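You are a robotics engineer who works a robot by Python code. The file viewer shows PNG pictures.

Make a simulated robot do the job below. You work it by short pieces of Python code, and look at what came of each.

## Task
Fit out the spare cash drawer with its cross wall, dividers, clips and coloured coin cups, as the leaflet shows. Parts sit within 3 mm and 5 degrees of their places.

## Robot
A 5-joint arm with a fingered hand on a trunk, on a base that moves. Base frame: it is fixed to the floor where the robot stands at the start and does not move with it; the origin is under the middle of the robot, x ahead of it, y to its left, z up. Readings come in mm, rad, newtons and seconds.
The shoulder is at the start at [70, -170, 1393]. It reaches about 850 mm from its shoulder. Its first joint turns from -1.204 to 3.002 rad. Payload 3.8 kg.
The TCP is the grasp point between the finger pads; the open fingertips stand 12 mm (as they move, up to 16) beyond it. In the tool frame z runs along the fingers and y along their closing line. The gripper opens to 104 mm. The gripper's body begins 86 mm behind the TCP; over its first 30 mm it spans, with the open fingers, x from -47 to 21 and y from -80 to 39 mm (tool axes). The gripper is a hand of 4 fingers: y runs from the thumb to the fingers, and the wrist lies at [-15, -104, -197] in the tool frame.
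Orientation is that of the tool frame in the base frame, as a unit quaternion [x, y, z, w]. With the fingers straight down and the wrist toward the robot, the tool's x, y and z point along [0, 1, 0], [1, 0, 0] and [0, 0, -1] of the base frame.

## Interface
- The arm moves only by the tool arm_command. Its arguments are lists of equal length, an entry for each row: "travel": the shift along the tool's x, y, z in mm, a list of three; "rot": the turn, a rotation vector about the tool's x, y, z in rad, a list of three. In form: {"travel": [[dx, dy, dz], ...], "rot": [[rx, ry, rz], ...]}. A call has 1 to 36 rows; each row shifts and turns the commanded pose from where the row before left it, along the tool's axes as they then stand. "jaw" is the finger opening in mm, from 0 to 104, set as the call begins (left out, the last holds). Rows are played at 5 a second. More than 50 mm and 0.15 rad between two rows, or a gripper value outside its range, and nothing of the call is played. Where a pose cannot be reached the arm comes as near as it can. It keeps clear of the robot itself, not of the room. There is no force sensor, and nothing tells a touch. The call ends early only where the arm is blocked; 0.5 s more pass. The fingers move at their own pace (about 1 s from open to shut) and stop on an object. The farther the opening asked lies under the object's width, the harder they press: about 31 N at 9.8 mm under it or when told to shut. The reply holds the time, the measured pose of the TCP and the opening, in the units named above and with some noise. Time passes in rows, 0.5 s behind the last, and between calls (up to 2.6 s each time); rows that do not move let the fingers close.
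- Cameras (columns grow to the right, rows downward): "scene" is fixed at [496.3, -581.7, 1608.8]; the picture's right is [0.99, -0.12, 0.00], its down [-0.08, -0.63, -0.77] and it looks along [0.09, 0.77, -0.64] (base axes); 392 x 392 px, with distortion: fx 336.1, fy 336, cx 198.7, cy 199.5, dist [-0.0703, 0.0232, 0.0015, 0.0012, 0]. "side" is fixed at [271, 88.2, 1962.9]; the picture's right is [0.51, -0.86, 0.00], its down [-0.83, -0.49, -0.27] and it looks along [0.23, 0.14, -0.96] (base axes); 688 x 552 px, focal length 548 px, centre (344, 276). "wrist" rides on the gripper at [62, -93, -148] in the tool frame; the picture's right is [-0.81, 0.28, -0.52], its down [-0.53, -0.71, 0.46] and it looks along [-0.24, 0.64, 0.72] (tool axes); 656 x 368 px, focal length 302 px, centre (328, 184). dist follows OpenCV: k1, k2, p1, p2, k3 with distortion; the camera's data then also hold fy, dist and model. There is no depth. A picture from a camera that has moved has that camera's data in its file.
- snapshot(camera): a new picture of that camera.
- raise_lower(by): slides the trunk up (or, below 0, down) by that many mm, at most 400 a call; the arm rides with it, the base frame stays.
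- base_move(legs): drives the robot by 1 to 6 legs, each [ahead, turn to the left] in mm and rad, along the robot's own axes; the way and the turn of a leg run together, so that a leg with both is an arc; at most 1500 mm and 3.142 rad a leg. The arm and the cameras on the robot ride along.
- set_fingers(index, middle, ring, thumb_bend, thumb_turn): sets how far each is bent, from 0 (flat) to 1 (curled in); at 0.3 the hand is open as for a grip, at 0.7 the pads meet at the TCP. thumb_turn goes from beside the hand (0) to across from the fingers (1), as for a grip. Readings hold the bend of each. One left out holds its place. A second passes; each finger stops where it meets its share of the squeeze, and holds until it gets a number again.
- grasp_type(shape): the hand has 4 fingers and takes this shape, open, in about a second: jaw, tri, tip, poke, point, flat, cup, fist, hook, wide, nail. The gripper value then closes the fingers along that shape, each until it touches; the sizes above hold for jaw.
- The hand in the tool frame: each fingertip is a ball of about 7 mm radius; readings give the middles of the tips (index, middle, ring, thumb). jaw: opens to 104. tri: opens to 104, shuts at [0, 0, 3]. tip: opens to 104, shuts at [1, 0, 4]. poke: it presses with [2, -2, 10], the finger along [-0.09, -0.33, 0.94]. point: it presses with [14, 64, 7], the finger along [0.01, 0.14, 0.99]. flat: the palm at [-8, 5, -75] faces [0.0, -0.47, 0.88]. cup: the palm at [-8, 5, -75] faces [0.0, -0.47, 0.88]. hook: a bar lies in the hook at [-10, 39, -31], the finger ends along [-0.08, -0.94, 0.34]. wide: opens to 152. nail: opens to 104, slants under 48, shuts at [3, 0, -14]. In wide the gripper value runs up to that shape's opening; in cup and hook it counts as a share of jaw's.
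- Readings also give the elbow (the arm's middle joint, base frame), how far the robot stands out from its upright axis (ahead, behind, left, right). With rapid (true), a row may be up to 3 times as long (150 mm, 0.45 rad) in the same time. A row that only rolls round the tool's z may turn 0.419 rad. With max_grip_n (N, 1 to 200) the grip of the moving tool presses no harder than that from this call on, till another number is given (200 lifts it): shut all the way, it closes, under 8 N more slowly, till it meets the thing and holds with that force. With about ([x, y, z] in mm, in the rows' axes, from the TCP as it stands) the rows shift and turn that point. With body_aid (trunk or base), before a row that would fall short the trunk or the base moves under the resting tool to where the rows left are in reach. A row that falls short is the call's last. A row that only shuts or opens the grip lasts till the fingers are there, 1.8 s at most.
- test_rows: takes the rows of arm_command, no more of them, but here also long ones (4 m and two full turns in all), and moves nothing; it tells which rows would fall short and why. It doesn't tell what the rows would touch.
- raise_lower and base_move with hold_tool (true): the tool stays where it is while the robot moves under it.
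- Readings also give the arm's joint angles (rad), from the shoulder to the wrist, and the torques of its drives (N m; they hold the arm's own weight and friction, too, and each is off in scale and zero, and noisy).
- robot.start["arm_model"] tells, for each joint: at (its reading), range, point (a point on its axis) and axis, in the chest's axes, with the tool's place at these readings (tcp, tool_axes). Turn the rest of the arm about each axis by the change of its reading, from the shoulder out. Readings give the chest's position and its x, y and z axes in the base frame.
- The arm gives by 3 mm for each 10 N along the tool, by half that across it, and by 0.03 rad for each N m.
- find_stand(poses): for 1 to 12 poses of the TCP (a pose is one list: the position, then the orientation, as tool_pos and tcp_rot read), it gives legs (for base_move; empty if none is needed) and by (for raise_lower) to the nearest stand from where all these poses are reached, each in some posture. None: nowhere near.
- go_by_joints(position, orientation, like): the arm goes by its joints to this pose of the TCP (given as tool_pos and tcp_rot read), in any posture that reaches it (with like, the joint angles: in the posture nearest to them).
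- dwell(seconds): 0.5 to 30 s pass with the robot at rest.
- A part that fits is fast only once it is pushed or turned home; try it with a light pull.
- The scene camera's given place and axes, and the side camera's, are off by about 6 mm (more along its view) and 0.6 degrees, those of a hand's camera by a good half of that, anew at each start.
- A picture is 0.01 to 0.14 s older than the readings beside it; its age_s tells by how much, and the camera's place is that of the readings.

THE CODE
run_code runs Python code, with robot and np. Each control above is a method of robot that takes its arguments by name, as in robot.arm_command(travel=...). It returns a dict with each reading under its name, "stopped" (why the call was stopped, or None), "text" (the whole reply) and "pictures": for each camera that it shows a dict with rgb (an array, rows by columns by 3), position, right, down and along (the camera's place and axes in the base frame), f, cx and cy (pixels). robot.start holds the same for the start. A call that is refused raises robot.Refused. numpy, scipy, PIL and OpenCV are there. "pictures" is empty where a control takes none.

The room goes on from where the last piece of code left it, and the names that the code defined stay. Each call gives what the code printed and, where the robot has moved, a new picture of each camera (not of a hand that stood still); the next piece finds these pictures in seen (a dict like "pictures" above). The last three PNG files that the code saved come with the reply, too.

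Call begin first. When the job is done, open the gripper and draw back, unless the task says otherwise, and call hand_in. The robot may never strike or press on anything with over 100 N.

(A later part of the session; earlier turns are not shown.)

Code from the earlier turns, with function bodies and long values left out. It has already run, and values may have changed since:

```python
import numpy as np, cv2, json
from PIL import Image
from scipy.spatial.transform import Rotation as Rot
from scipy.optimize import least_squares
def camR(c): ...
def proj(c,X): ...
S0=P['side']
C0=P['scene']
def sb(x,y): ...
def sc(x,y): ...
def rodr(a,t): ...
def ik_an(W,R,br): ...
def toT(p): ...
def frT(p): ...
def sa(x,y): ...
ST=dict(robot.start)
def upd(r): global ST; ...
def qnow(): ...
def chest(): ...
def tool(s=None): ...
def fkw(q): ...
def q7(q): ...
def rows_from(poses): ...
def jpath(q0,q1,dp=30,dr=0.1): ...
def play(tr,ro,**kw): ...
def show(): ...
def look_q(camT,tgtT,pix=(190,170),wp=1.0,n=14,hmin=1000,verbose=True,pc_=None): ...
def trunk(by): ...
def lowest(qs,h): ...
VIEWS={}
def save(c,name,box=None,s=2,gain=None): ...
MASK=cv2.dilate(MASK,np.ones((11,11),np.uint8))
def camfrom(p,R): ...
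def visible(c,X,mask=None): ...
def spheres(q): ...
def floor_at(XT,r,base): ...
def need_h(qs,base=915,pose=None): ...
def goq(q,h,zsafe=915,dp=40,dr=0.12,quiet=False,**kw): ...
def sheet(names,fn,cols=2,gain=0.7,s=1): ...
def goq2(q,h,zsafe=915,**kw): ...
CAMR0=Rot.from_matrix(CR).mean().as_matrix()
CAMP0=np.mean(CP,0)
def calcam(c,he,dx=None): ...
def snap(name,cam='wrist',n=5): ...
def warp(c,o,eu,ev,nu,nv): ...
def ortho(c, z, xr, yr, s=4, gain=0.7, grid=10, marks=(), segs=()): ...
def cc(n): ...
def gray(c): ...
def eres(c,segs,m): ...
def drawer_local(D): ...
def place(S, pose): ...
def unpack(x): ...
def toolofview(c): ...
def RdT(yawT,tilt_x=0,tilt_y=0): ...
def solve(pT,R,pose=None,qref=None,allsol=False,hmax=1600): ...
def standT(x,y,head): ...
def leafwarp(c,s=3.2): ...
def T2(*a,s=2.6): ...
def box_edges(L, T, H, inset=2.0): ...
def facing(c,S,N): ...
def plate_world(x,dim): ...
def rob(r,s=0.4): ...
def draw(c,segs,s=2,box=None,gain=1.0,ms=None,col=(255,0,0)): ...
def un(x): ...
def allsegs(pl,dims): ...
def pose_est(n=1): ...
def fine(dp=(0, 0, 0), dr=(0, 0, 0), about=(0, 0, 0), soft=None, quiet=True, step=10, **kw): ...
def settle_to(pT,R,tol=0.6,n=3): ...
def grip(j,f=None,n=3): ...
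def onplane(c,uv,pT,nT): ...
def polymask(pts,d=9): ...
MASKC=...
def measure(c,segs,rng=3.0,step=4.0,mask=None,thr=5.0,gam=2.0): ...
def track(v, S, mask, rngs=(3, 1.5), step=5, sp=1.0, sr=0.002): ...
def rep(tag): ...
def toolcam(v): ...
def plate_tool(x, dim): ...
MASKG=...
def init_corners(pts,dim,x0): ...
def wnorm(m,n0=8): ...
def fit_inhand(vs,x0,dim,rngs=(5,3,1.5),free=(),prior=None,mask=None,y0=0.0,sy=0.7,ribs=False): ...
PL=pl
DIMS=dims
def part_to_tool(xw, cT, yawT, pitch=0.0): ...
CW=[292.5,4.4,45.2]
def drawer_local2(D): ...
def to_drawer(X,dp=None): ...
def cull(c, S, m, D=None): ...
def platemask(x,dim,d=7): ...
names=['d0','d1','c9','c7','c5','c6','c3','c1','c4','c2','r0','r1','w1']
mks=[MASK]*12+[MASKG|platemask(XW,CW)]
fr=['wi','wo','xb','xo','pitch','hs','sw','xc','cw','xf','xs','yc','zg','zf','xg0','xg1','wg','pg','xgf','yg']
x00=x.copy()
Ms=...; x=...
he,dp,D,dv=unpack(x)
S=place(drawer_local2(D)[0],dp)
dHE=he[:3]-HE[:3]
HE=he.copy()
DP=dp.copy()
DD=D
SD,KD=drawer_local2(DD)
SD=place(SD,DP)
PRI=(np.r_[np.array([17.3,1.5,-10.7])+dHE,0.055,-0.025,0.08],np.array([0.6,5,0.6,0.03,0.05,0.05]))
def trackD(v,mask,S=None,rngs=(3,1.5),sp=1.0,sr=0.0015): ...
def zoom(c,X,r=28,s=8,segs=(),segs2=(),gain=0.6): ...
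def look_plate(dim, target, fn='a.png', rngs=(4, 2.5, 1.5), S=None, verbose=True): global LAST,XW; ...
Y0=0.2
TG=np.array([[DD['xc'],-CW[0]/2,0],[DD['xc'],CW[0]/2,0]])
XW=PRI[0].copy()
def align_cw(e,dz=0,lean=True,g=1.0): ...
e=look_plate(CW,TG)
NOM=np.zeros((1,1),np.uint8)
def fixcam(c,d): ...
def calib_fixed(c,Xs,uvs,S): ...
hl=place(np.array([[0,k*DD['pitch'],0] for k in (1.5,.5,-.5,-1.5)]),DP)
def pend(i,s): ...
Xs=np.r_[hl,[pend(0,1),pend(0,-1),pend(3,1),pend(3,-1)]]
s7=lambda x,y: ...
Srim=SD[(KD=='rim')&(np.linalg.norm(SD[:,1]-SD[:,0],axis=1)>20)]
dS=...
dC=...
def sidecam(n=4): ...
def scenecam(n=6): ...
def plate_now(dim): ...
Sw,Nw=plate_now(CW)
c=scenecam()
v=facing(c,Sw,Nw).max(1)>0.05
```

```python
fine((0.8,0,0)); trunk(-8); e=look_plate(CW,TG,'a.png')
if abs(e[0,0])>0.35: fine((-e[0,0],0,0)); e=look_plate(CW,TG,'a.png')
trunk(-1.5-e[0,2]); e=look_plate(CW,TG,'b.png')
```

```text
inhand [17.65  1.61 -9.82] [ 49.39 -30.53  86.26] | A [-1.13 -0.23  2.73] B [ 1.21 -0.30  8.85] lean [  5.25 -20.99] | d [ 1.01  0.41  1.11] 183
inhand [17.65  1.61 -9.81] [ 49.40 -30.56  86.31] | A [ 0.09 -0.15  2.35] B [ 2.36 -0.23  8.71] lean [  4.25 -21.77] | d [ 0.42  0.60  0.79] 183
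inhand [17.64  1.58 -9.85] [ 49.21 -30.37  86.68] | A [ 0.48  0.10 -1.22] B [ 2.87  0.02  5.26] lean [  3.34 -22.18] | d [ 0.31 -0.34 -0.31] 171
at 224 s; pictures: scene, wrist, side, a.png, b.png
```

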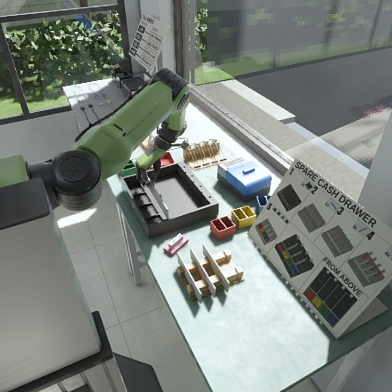

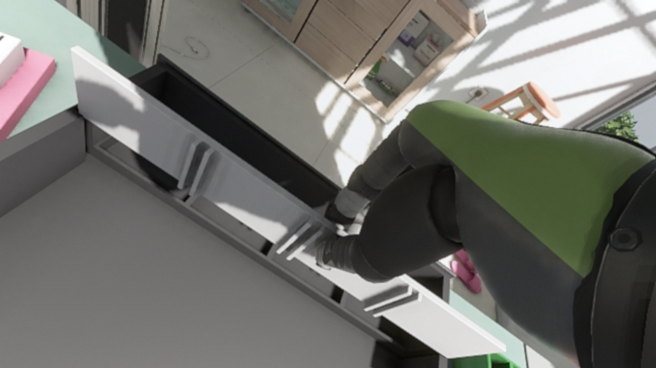

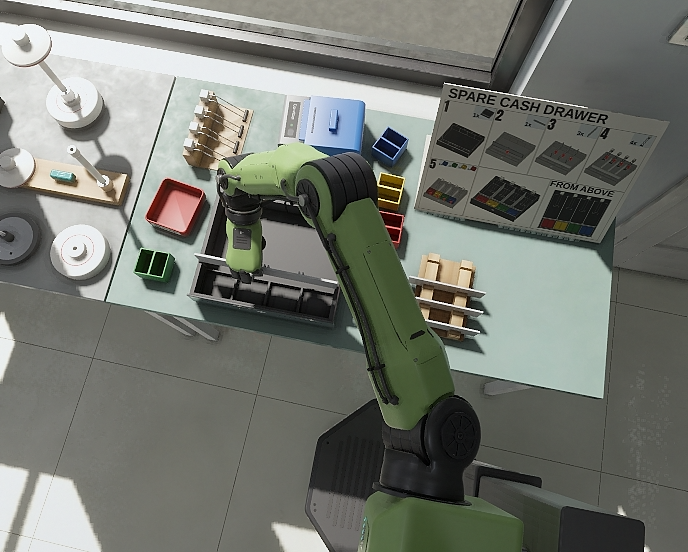

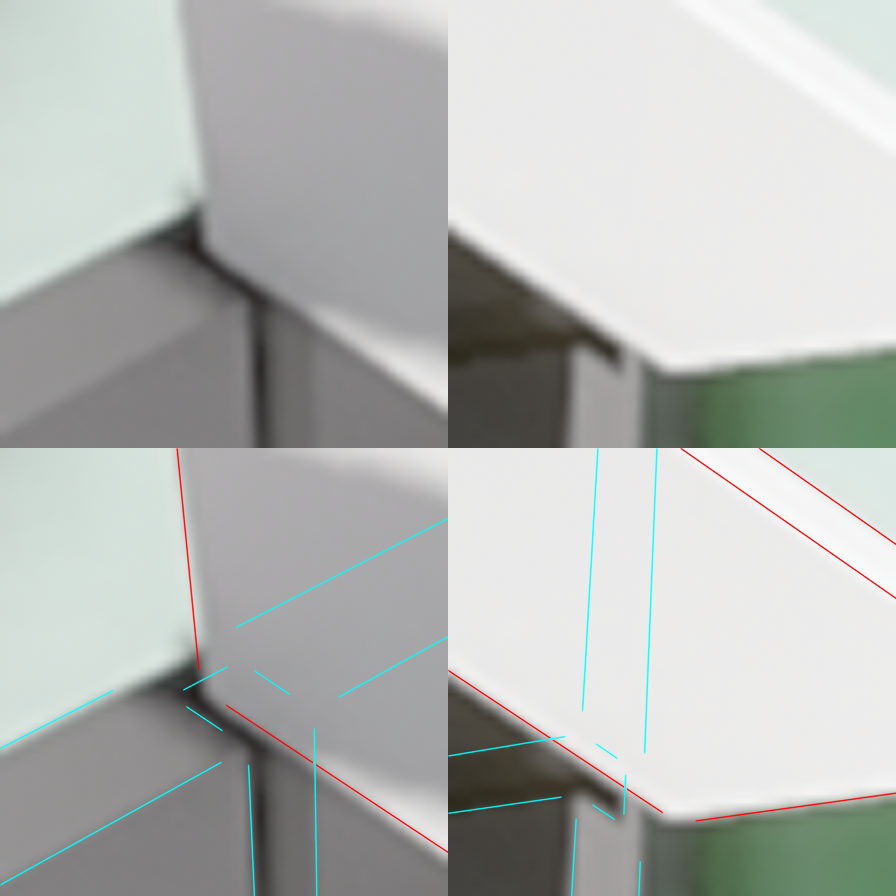

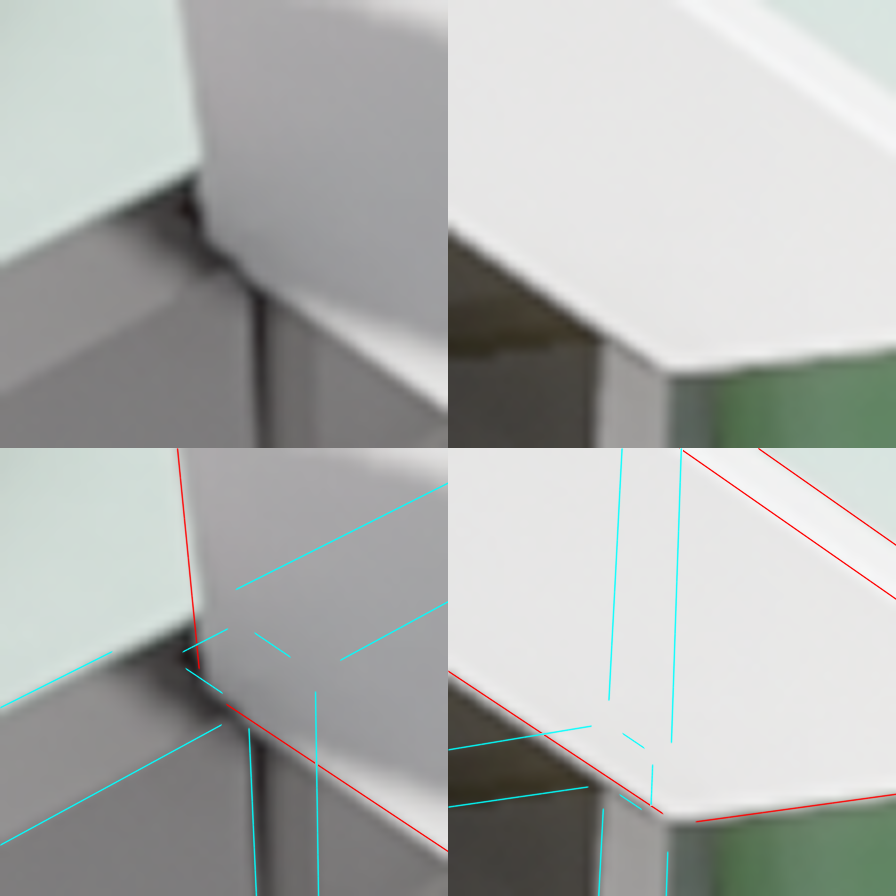

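```python
trunk(-2.5); e=look_plate(CW,TG,None)
fine((-e[0,0],0,0),(0,0,(e[1,0]-e[0,0])/CW[0]),about=LAST['ends_t'][0],quiet=False); e=look_plate(CW,TG,'a.png')
```

```text
inhand [17.66  1.59 -9.85] [ 48.38 -30.55  87.41] | A [ 0.49 -0.01 -3.65] B [ 3.13 -0.09  2.53] lean [  5.55 -21.18] | d [ 0.43  0.10 -0.33] 168
trunk 0.30
tcpT [ 554.96  217.51  892.60] yawT -175.42 zaxis [ -53  -10 -999] open 0.2 chestT [ 130.90 -193.54 1210.20] headT 90.07 q [-1.038, 2.168, 1.299, 1.159, 0.719]
inhand [17.66  1.59 -9.84] [ 48.91 -30.88  86.79] | A [ 0.18  0.14 -4.23] B [-0.10  0.07  2.28] lean [  4.28 -22.23] | d [ 0.88  0.37  0.63] 171
at 226 s; pictures: scene, wrist, side, a.png
```

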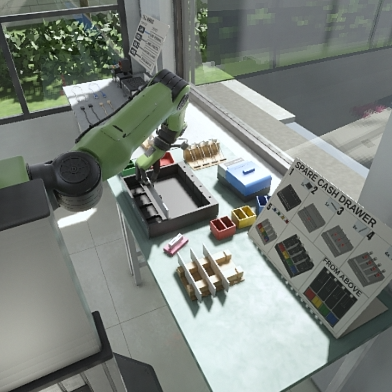

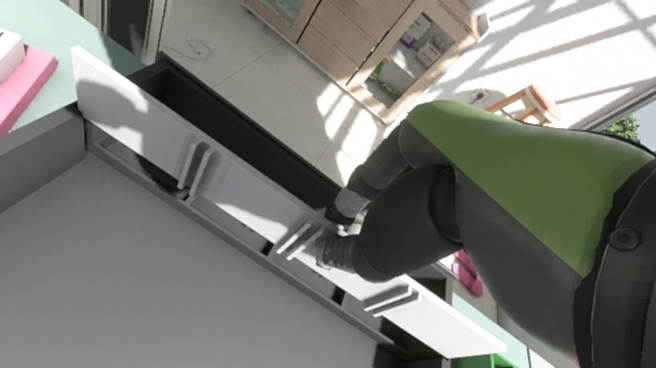

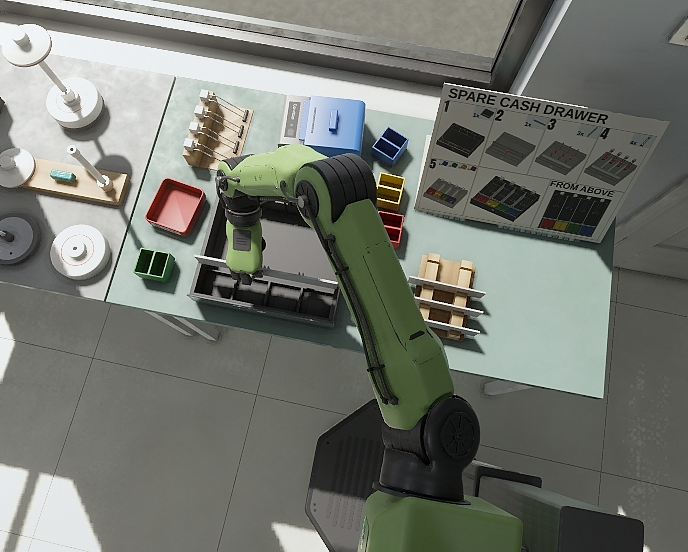

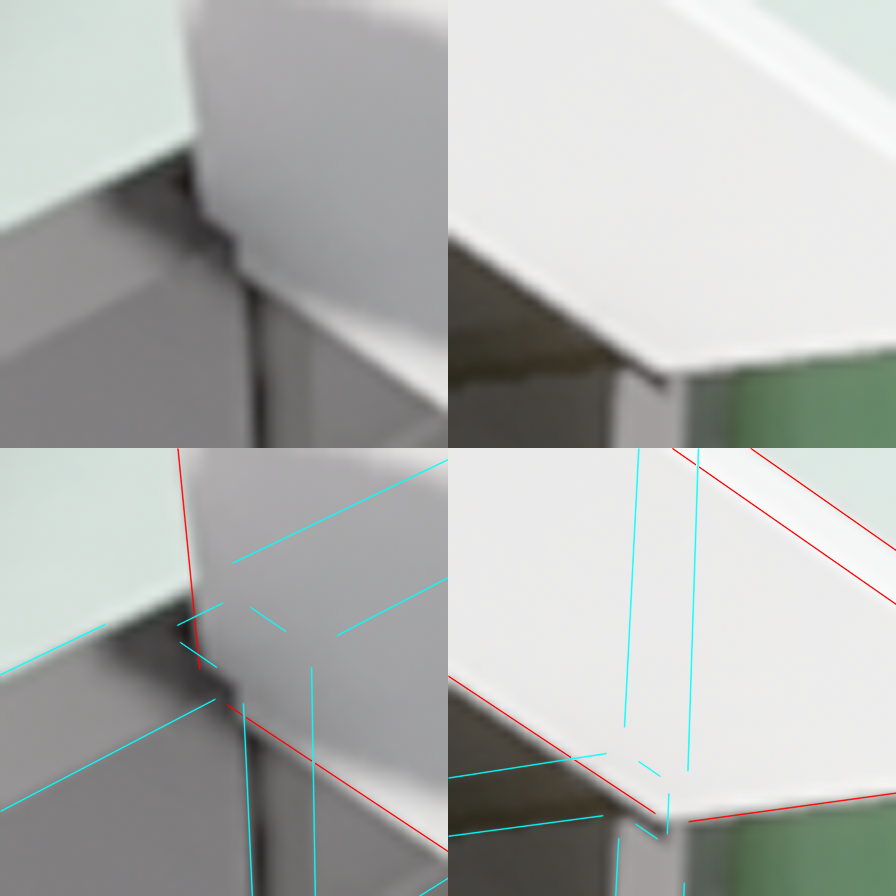

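```python
p0=XW.copy()
for dz in (-2.5,-2.5,-3):
    trunk(dz); e=look_plate(CW,TG,'a.png'); print('   tq',ST['joint torques'])
    if abs(XW[4]-p0[4])>0.006: break
```

```text
inhand [17.65  1.59 -9.84] [ 48.66 -30.91  86.94] | A [ 0.40 -0.01 -6.86] B [ 0.41 -0.08 -0.32] lean [  5.65 -22.36] | d [-0.04  0.47  0.65] 173
   tq [11.86, 7.43, 0.38, -3.16, -0.14, 0.68, 0.07]
inhand [17.65  1.59 -9.86] [ 49.29 -30.43  88.03] | A [-0.30  0.48 -9.18] B [ 0.13  0.40 -2.68] lean [  6.11 -22.23] | d [ 0.32 -0.46  0.92] 175
   tq [11.36, 6.23, 0.05, -2.96, -0.12, 0.7, -0.01]
inhand [17.67  1.55 -9.93] [ 49.75 -31.34  86.82] | A [  0.31   0.35 -11.74] B [ 0.21  0.27 -5.01] lean [  4.70 -23.01] | d [ 0.87  0.48  0.73] 155
   tq [12.07, 7.57, 0.45, -2.93, -0.1, 0.59, 0.05]
at 228 s; pictures: scene, wrist, side, a.png
```

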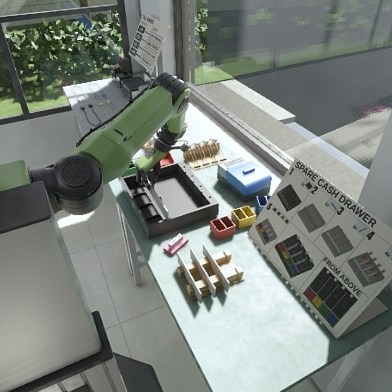

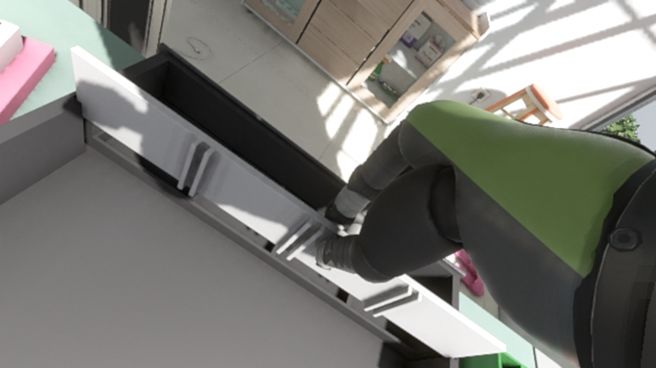

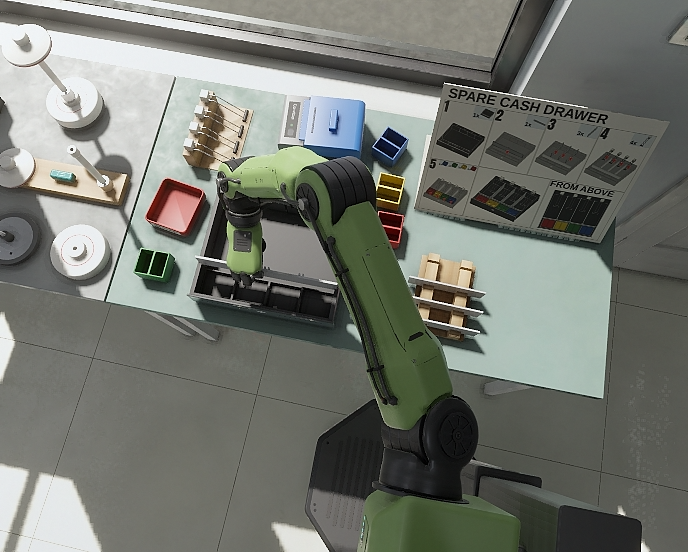

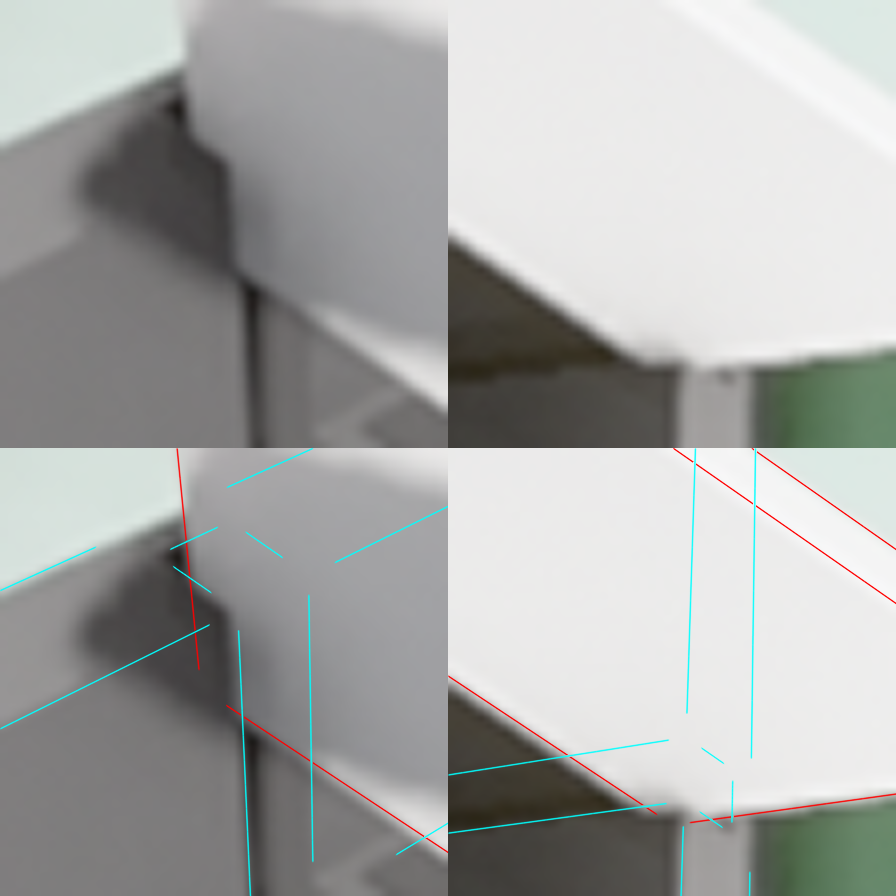

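```python
fine((-0.2,0,0),(-0.021,-0.003,0),about=LAST['ends_t'].mean(0),quiet=False); e=look_plate(CW,TG,None)
p0=XW.copy()
for dz in (-10,-10,-6,-4,-4):
    trunk(dz); e=look_plate(CW,TG,'a.png'); print('   tq',ST['joint torques'],toT(tool()[0]))
    if abs(XW[4]-p0[4])>0.008 or abs(XW[2]-p0[2])>0.8: break
Image.fromarray(LAST['im']).save('b.png')
```

```text
trunk -3.65
tcpT [ 554.71  216.54  884.40] yawT -175.45 zaxis [ -54  -28 -998] open 0.2 chestT [ 131.14 -194.05 1198.20] headT 90.07 q [-1.04, 2.18, 1.286, 1.182, 0.738]
inhand [17.66  1.61 -9.85] [ 53.02 -32.41  88.51] | A [-0.23  0.31 -9.01] B [ 0.19  0.30 -7.39] lean [ 0.65 -5.55] | d [ 0.38  0.34  0.16] 170
inhand [17.69  1.58 -9.94] [ 64.90 -32.62  88.21] | A [ -0.02   0.90 -18.72] B [  0.44   0.90 -17.05] lean [-10.40  -5.69] | d [ 0.30  0.43  0.40] 59
   tq [11.6, 6.89, 0.17, -2.73, -0.14, 0.9, 0.04] [ 554.23  217.56  874.90]
inhand [17.37  2.10 -9.06] [ 60.63 -41.45  93.53] | A [ -1.39   1.40 -31.35] B [  0.55   1.36 -26.79] lean [ -7.91 -15.55] | d [ 0.72  0.63 -0.42] 60
   tq [11.72, 6.94, 0.2, -2.45, -0.09, 0.97, 0.06] [ 553.86  217.70  864.90]
at 231 s; pictures: scene, wrist, side, a.png, b.png
```

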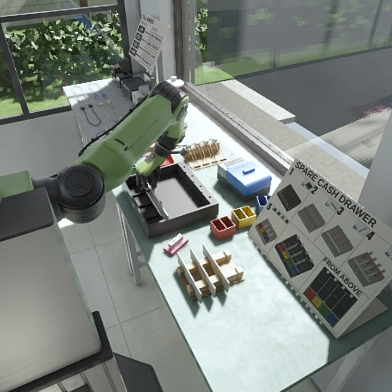

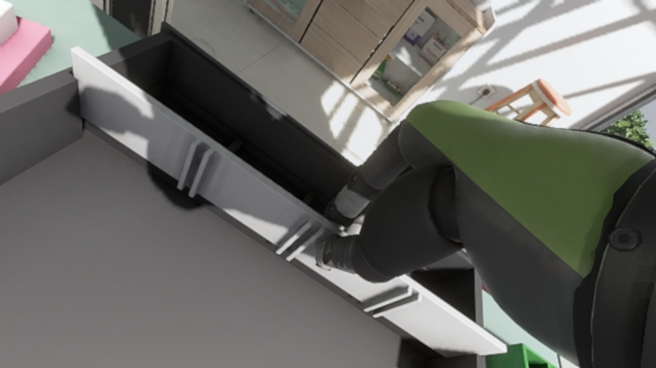

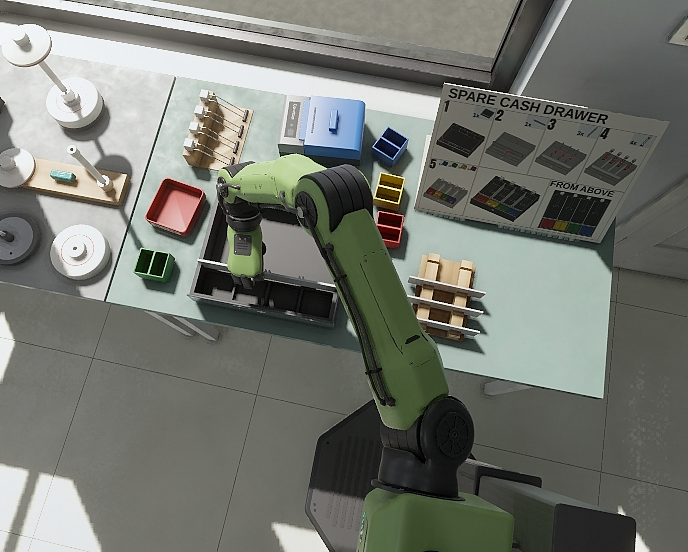

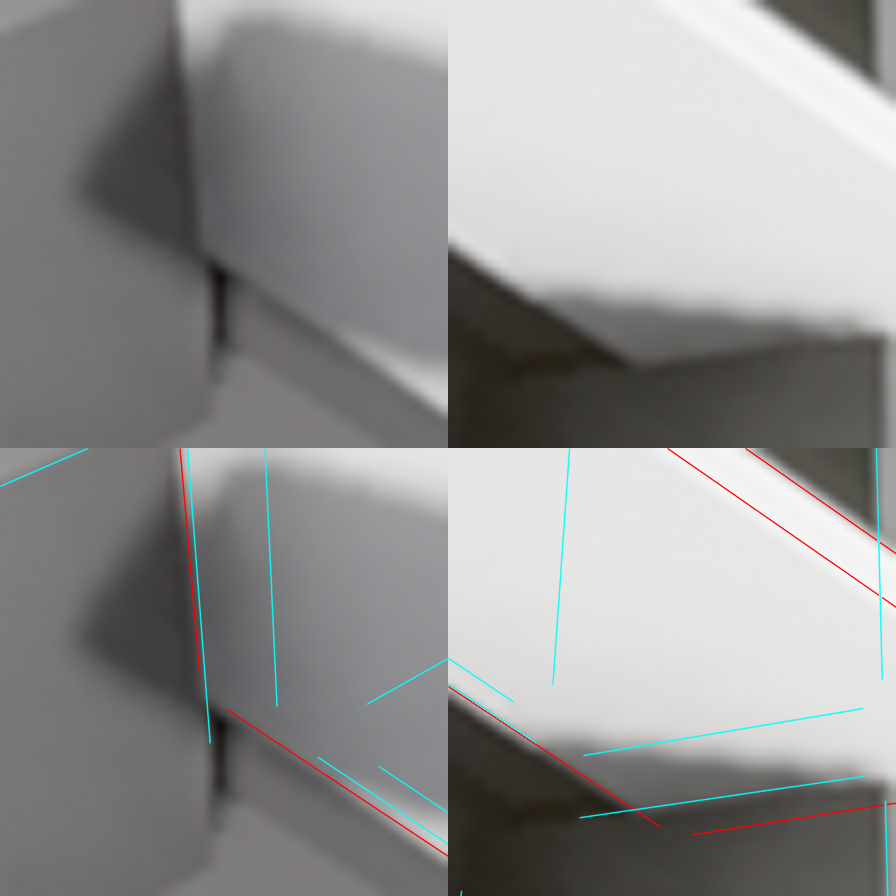

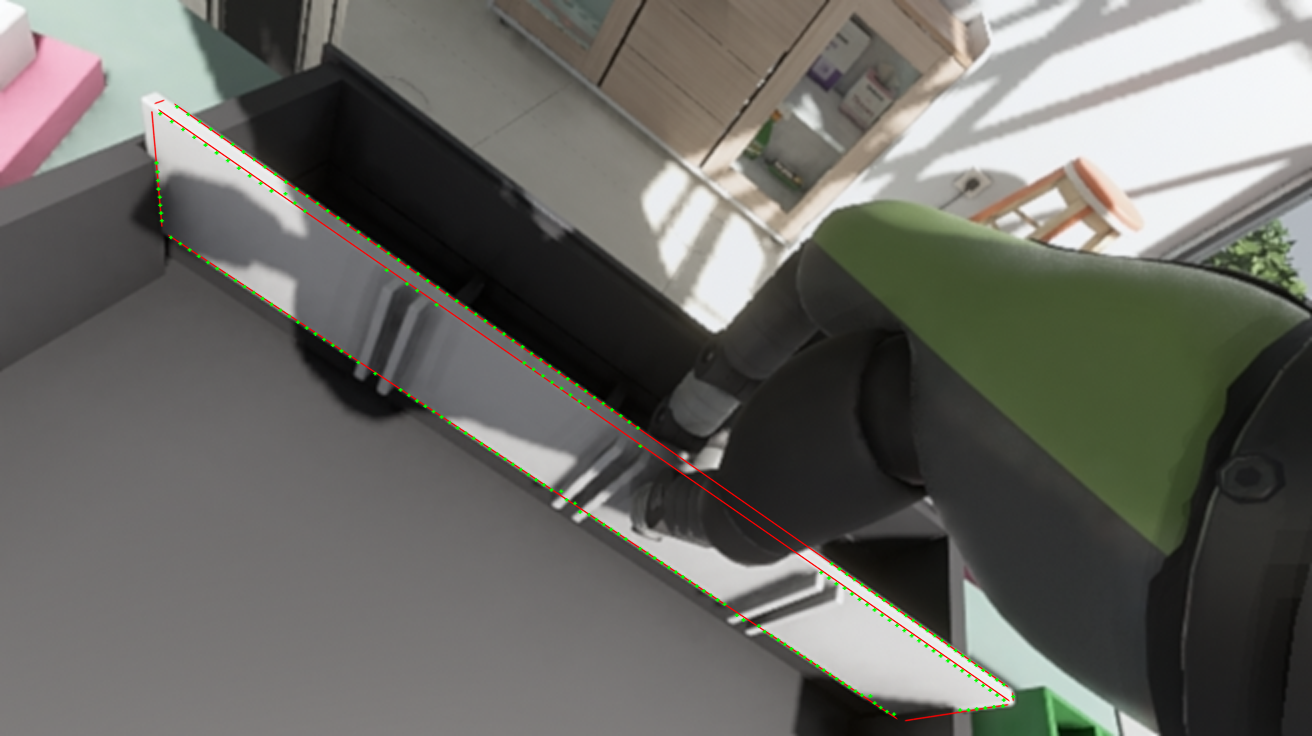

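```python
def shift_px(a,b,box):
    ga=np.asarray(a['rgb'],np.float32).mean(-1); gb=np.asarray(b['rgb'],np.float32).mean(-1)
    hp=lambda g:g-cv2.GaussianBlur(g,(0,0),3)
    t=hp(ga)[box[1]:box[3],box[0]:box[2]]; R_=8; s=hp(gb)[max(box[1]-R_,0):box[3]+R_,max(box[0]-R_,0):box[2]+R_]
    r=cv2.matchTemplate(s,t,cv2.TM_CCOEFF_NORMED); _,mx,_,(u,v)=cv2.minMaxLoc(r); du=dv=0
    if 0<u<r.shape[1]-1: du=0.5*(r[v,u-1]-r[v,u+1])/(r[v,u-1]-2*r[v,u]+r[v,u+1])
    if 0<v<r.shape[0]-1: dv=0.5*(r[v-1,u]-r[v+1,u])/(r[v-1,u]-2*r[v,u]+r[v+1,u])
    return np.array([u+du-min(R_,box[0]),v+dv-min(R_,box[1])])
ref=LAST['v']; BX=[(172,135,218,198),(362,283,420,318)]
for dz in (-5,-4,-4,-3,-2,-1.5,-1.5):
    trunk(dz); v=snap('w',n=2); sh=[shift_px(ref,v,b) for b in BX]; print(dz,'z %.1f'%tool()[0][2],'rel %.1f'%(tool()[0][2]-chest()[0][2]),sh,ST['joint torques'])
    if np.abs(sh).max()>1.2: break
save(v,'a.png',gain=0.7)
```

```text
-5 z 859.6 rel -313.8 [array([ 0.01,  0.07], dtype=float32), array([ 0.05, -0.02], dtype=float32)] [12.21, 7.4, 0.5, -2.29, -0.11, 0.79, 0.08]
-4 z 855.3 rel -315.1 [array([ 0.07,  0.10], dtype=float32), array([ 0.04, -0.06], dtype=float32)] [12.04, 7.43, 0.22, -2.3, -0.1, 0.74, 0.1]
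-4 z 851.6 rel -314.0 [array([ 0.25,  0.39], dtype=float32), array([ 0.31,  0.07], dtype=float32)] [11.51, 6.73, 0.12, -3.3, -0.11, 0.61, 0.03]
-3 z 846.8 rel -315.1 [array([ 0.05,  0.53], dtype=float32), array([ 0.35,  0.08], dtype=float32)] [11.63, 6.34, 0.26, -2.97, -0.1, 0.6, 0.04]
-2 z 845.5 rel -313.6 [array([ 0.28, -0.06], dtype=float32), array([ 0.17,  0.10], dtype=float32)] [11.43, 6.15, 0.17, -3.18, -0.11, 0.55, 0.02]
-1.5 z 845.5 rel -313.6 [array([ 0.36, -0.59], dtype=float32), array([ 0.15,  0.10], dtype=float32)] [10.86, 7.04, 0.15, -2.35, -0.15, 0.46, 0.04]
-1.5 z 845.3 rel -310.3 [array([ 0.35, -0.83], dtype=float32), array([ 0.19,  0.07], dtype=float32)] [10.26, 6.8, 0.19, -2.44, -0.1, -0.13, -0.09]
at 236 s; pictures: scene, wrist, side, a.png
```

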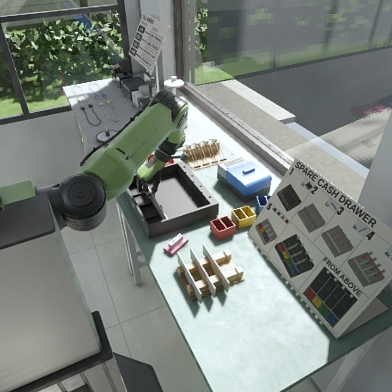

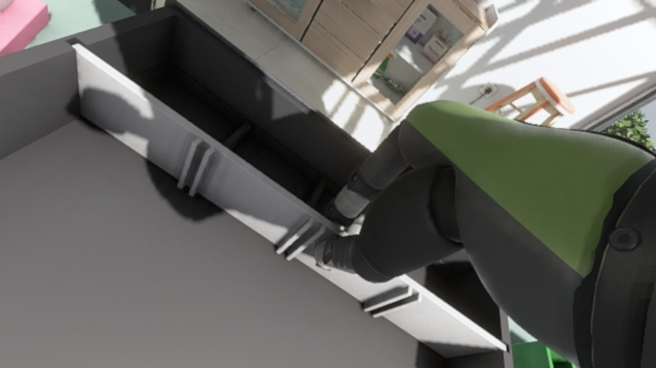

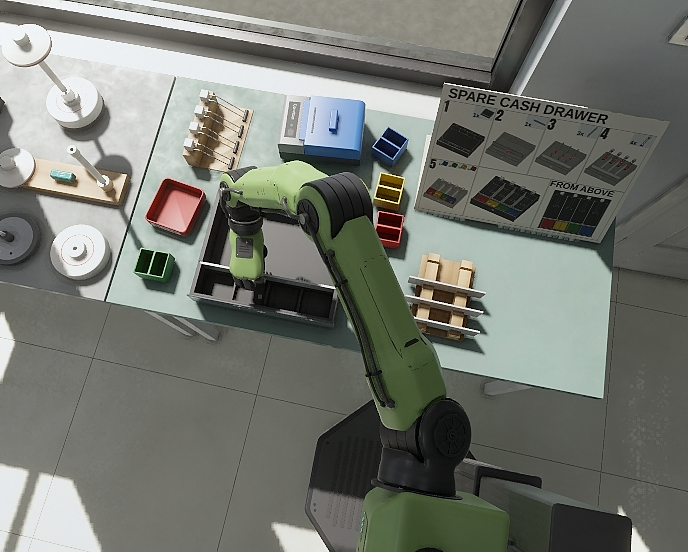

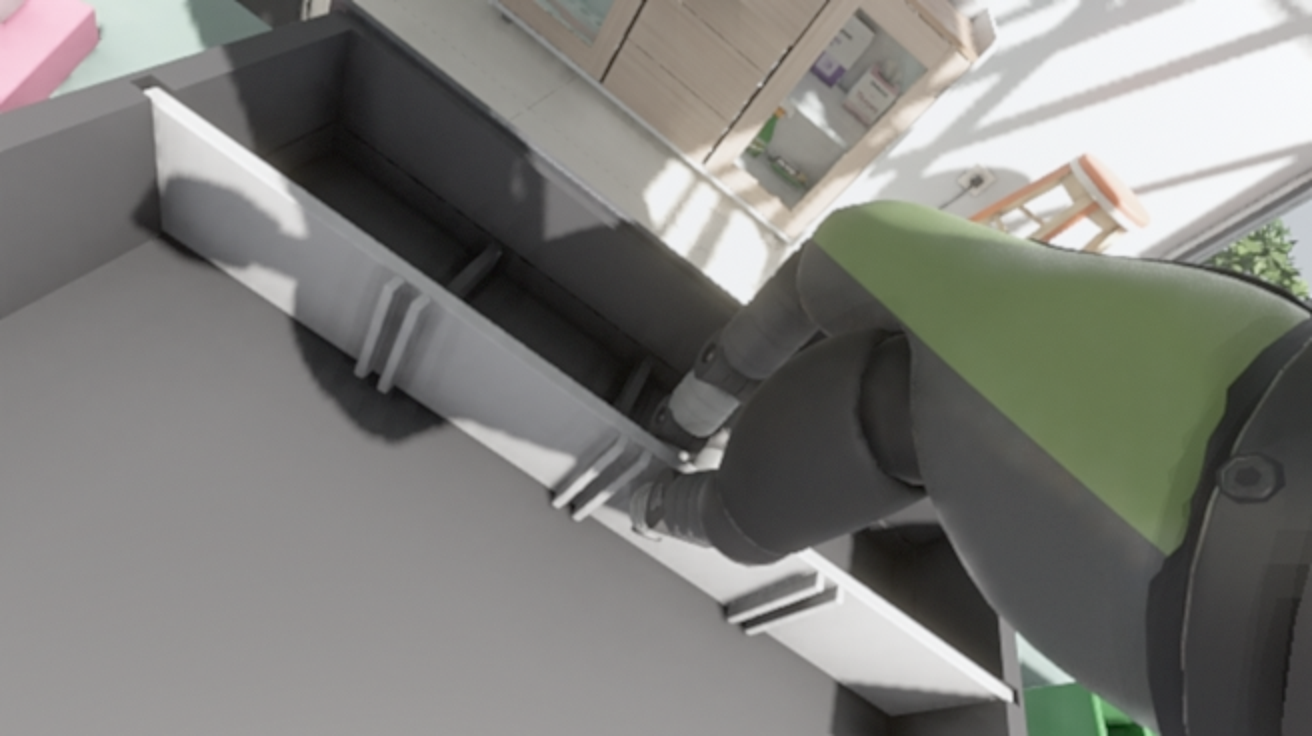

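```python
trunk(2); grip(22); trunk(45); EXTRA=[]; upd(robot.dwell(seconds=0.5))
RIB=dict(g=4.6,w=3.0,d=5.0)
def cw_local(y0,x0,zt,yaw=0.,lean=0.,rib=RIB,T=4.2):
    # cross wall top edges and rib edges in the drawer frame
    S=[];K=[]; xb=T/2; 
    for k in (-1.5,-.5,.5,1.5):
        y=k*DD['pitch']; S+=[[(-xb,y-28,0),(-xb,y+28,0)],[(xb,y-28,0),(xb,y+28,0)],[(xb,y-26,-45.2),(xb,y+26,-45.2)]]; K+=['topf','topb','bot']
    for k in (-1,0,1):
        for a in (1,-1):
            for yy in (rib['g']/2,rib['g']/2+rib['w']):
                y=k*DD['pitch']+a*yy; S+=[[(xb+rib['d'],y,-2),(xb+rib['d'],y,-43)],[(xb+1.2,y,0),(xb+rib['d']-1,y,0)]]; K+=['ribv','ribt']
    S=np.array(S,float); S[...,0]+=lean*(S[...,2]); S=S@rodr([0,0,1.],yaw).T+[DD['xc']+x0,y0,zt]; return S,np.array(K)
v=snap('x0'); p,R,c,m,dd=trackD(v,MASKC,SD[(KD=='rim')|(KD=='floor')]); Sx,Kx=cw_local(0.5,0,-2.3)
Image.fromarray(np.vstack([draw(c,[],3,(60,100,500,368),gain=.7),draw(c,place(Sx,DP),3,(60,100,500,368),gain=.7)])).save('a.png'); print(dd)
```

```text
opening 23.4 [[6.5, 18.7, 4.4], [-11.1, 17.9, 4.1], [-27.6, 19.1, 1.2], [0.9, -18.8, 3.4]]
[ 0.41 -0.54  0.37  0.00  0.00  0.00]
at 240 s; pictures: scene, wrist, side, a.png
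```

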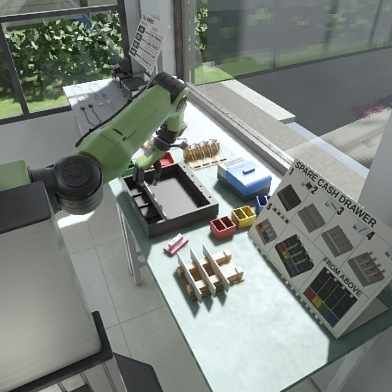

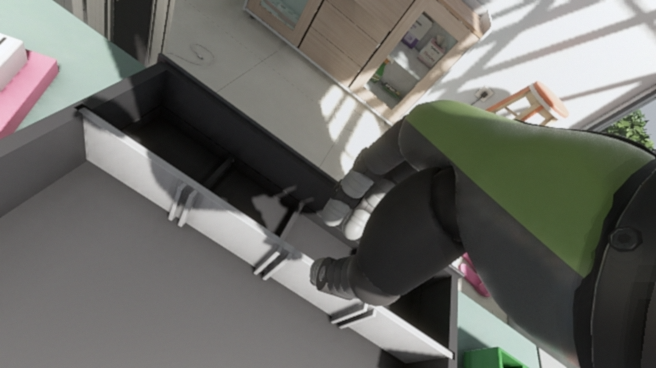

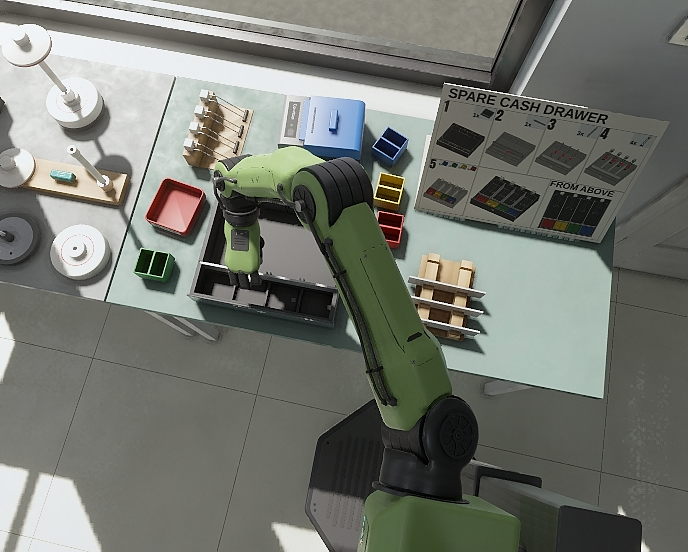

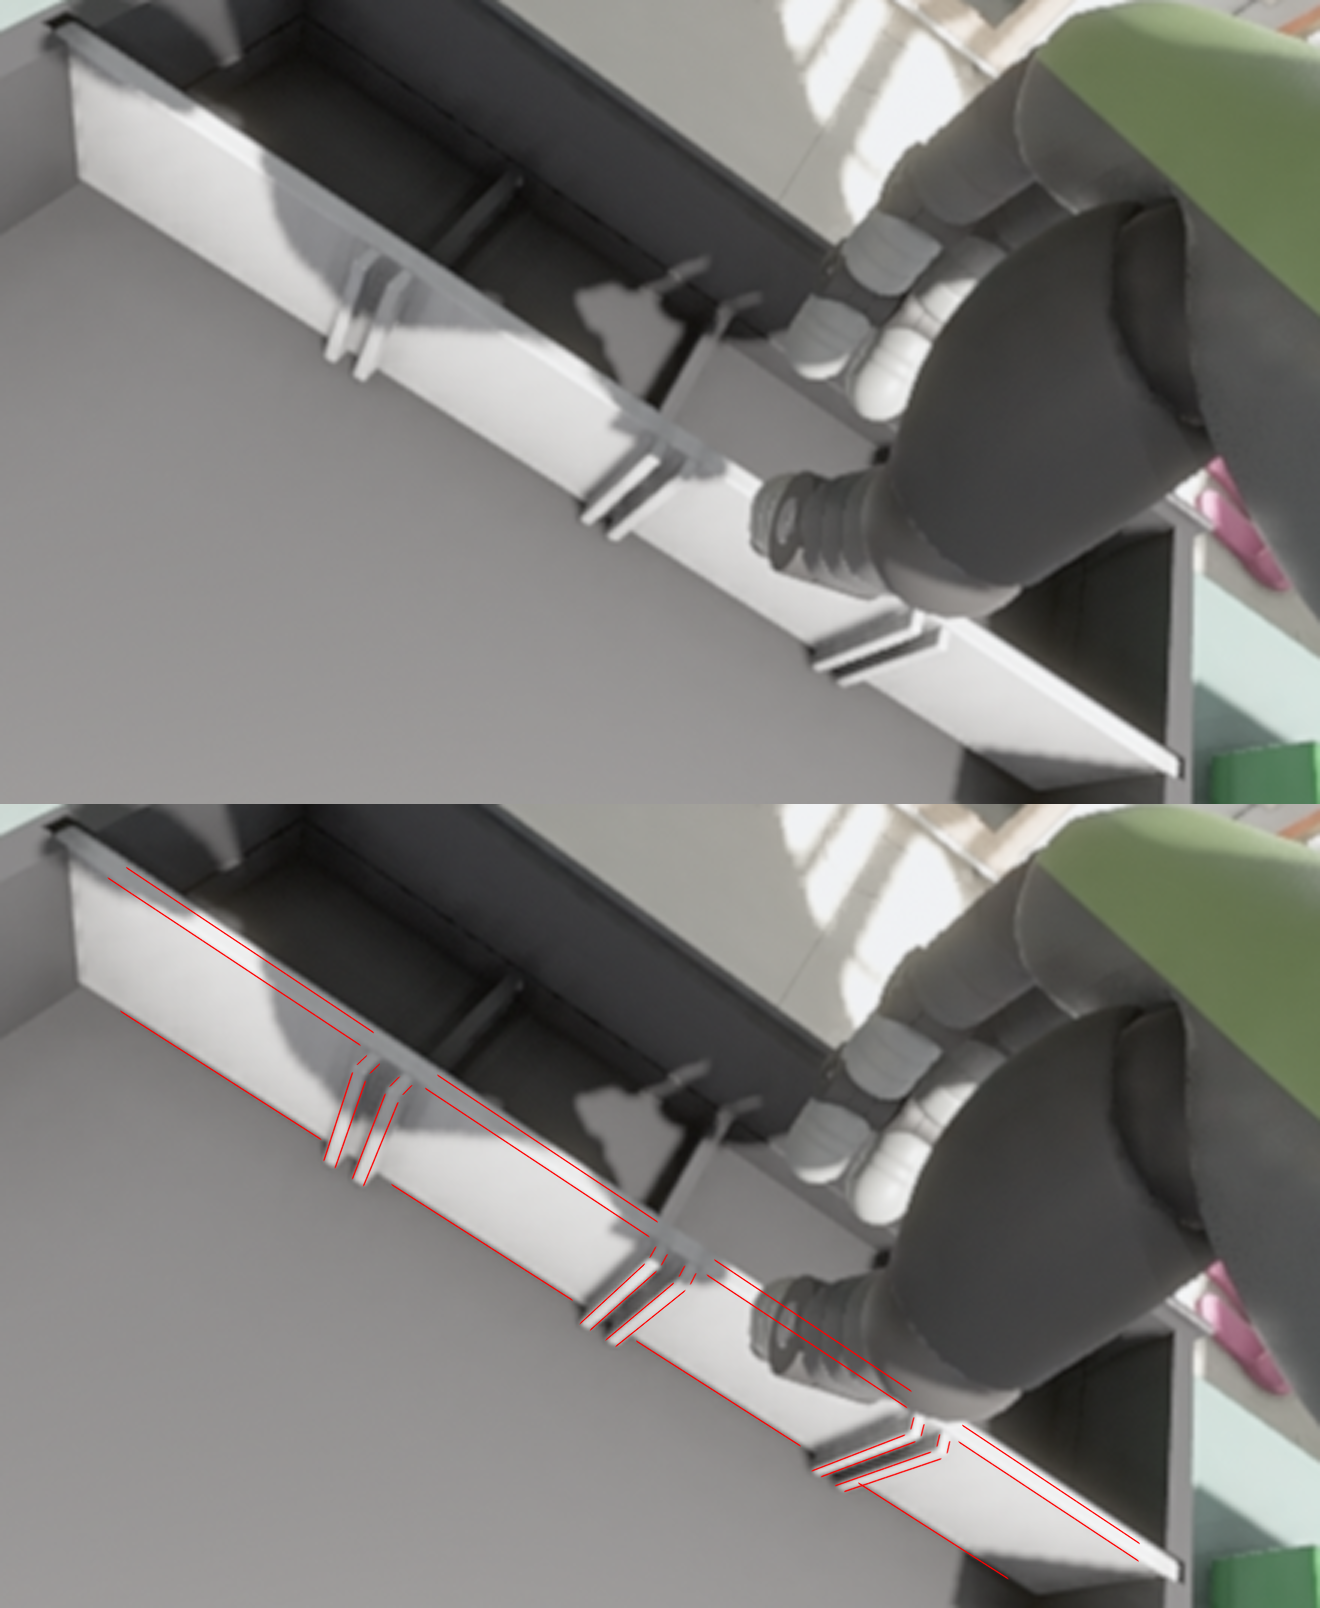

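```python
grip(30)
q,h=solve([640,260,905],RdT(90)); goq2(q,h,zsafe=885); upd(robot.dwell(seconds=0.5)); snap('x1')
upd(robot.base_move(legs=[[-130,0]])); upd(robot.dwell(seconds=0.5)); snap('x2')
def fit_cw(names,masks,x0=(0.5,0,-2.3,0,0),rib=RIB):
    x=np.r_[x0,rib['g'],rib['w'],rib['d'],np.zeros(6*len(names))]; x00=x.copy()
    Sd=SD[(KD=='rim')|(KD=='floor')|(KD=='vback')]
    for n in names: VIEWS[n]['tp']=toolofview(VIEWS[n])
    def segs(x): return np.r_[place(cw_local(*x[:5],rib=dict(g=x[5],w=x[6],d=x[7]))[0],DP),Sd]
    for rng in (2,1.5,1.2):
        S=segs(x); dv=x[8:].reshape(-1,6); Ms=[]
        for n,d,mm in zip(names,dv,masks):
            c=calcam(VIEWS[n],HE,d); Ms.append(wnorm(cull(c,S,measure(c,S,rng,4,mm,thr=3)),6))
        def f(x):
            S=segs(x); dv=x[8:].reshape(-1,6)
            return np.concatenate([rob(eres(calcam(VIEWS[n],HE,d),S,m))*m[:,7] for n,d,m in zip(names,dv,Ms)]+[(dv[:,:3]/.5).ravel(),(dv[:,3:]/.0012).ravel(),(x[:8]-x00[:8])/[3,2,2,.01,.02,1,1,1]])
        x=least_squares(f,x,x_scale='jac',max_nfev=12).x
    return x,segs(x),Ms
x,S,Ms=fit_cw(['x0','x1','x2'],[MASKC]*3); print(x[:3],1000*x[3:5],x[5:8],x[8:].reshape(-1,6)[:,:3]); CWP=x[:5]; RIB=dict(g=x[5],w=x[6],d=x[7])
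c=calcam(VIEWS['x1'],HE,x[14:20]); Image.fromarray(draw(c,S,2,gain=.7)).save('a.png')
c=calcam(VIEWS['x2'],HE,x[20:26]); Image.fromarray(draw(c,S,2,gain=.7)).save('b.png')
```

```text
opening 30.3 [[5.9, 21.0, 4.8], [-10.9, 22.0, 4.6], [-27.0, 22.5, -0.2], [0.5, -23.1, 3.0]]
tcpT [ 639.20  261.24  905.20] yawT 90.15 zaxis [    2     2 -1000] open 30.3 chestT [ 132.22 -193.70 1285.50] headT 90.07 q [-0.925, 1.881, 1.566, 0.003, 1.88]
[ 0.55 -0.37 -1.80] [ 0.25 -6.07] [ 5.02  2.74  5.22] [[ 0.72 -0.35  0.28]
 [ 0.30 -0.84  0.77]
 [ 0.34 -0.49  0.32]]
at 250 s; pictures: scene, wrist, side, a.png, b.png
```

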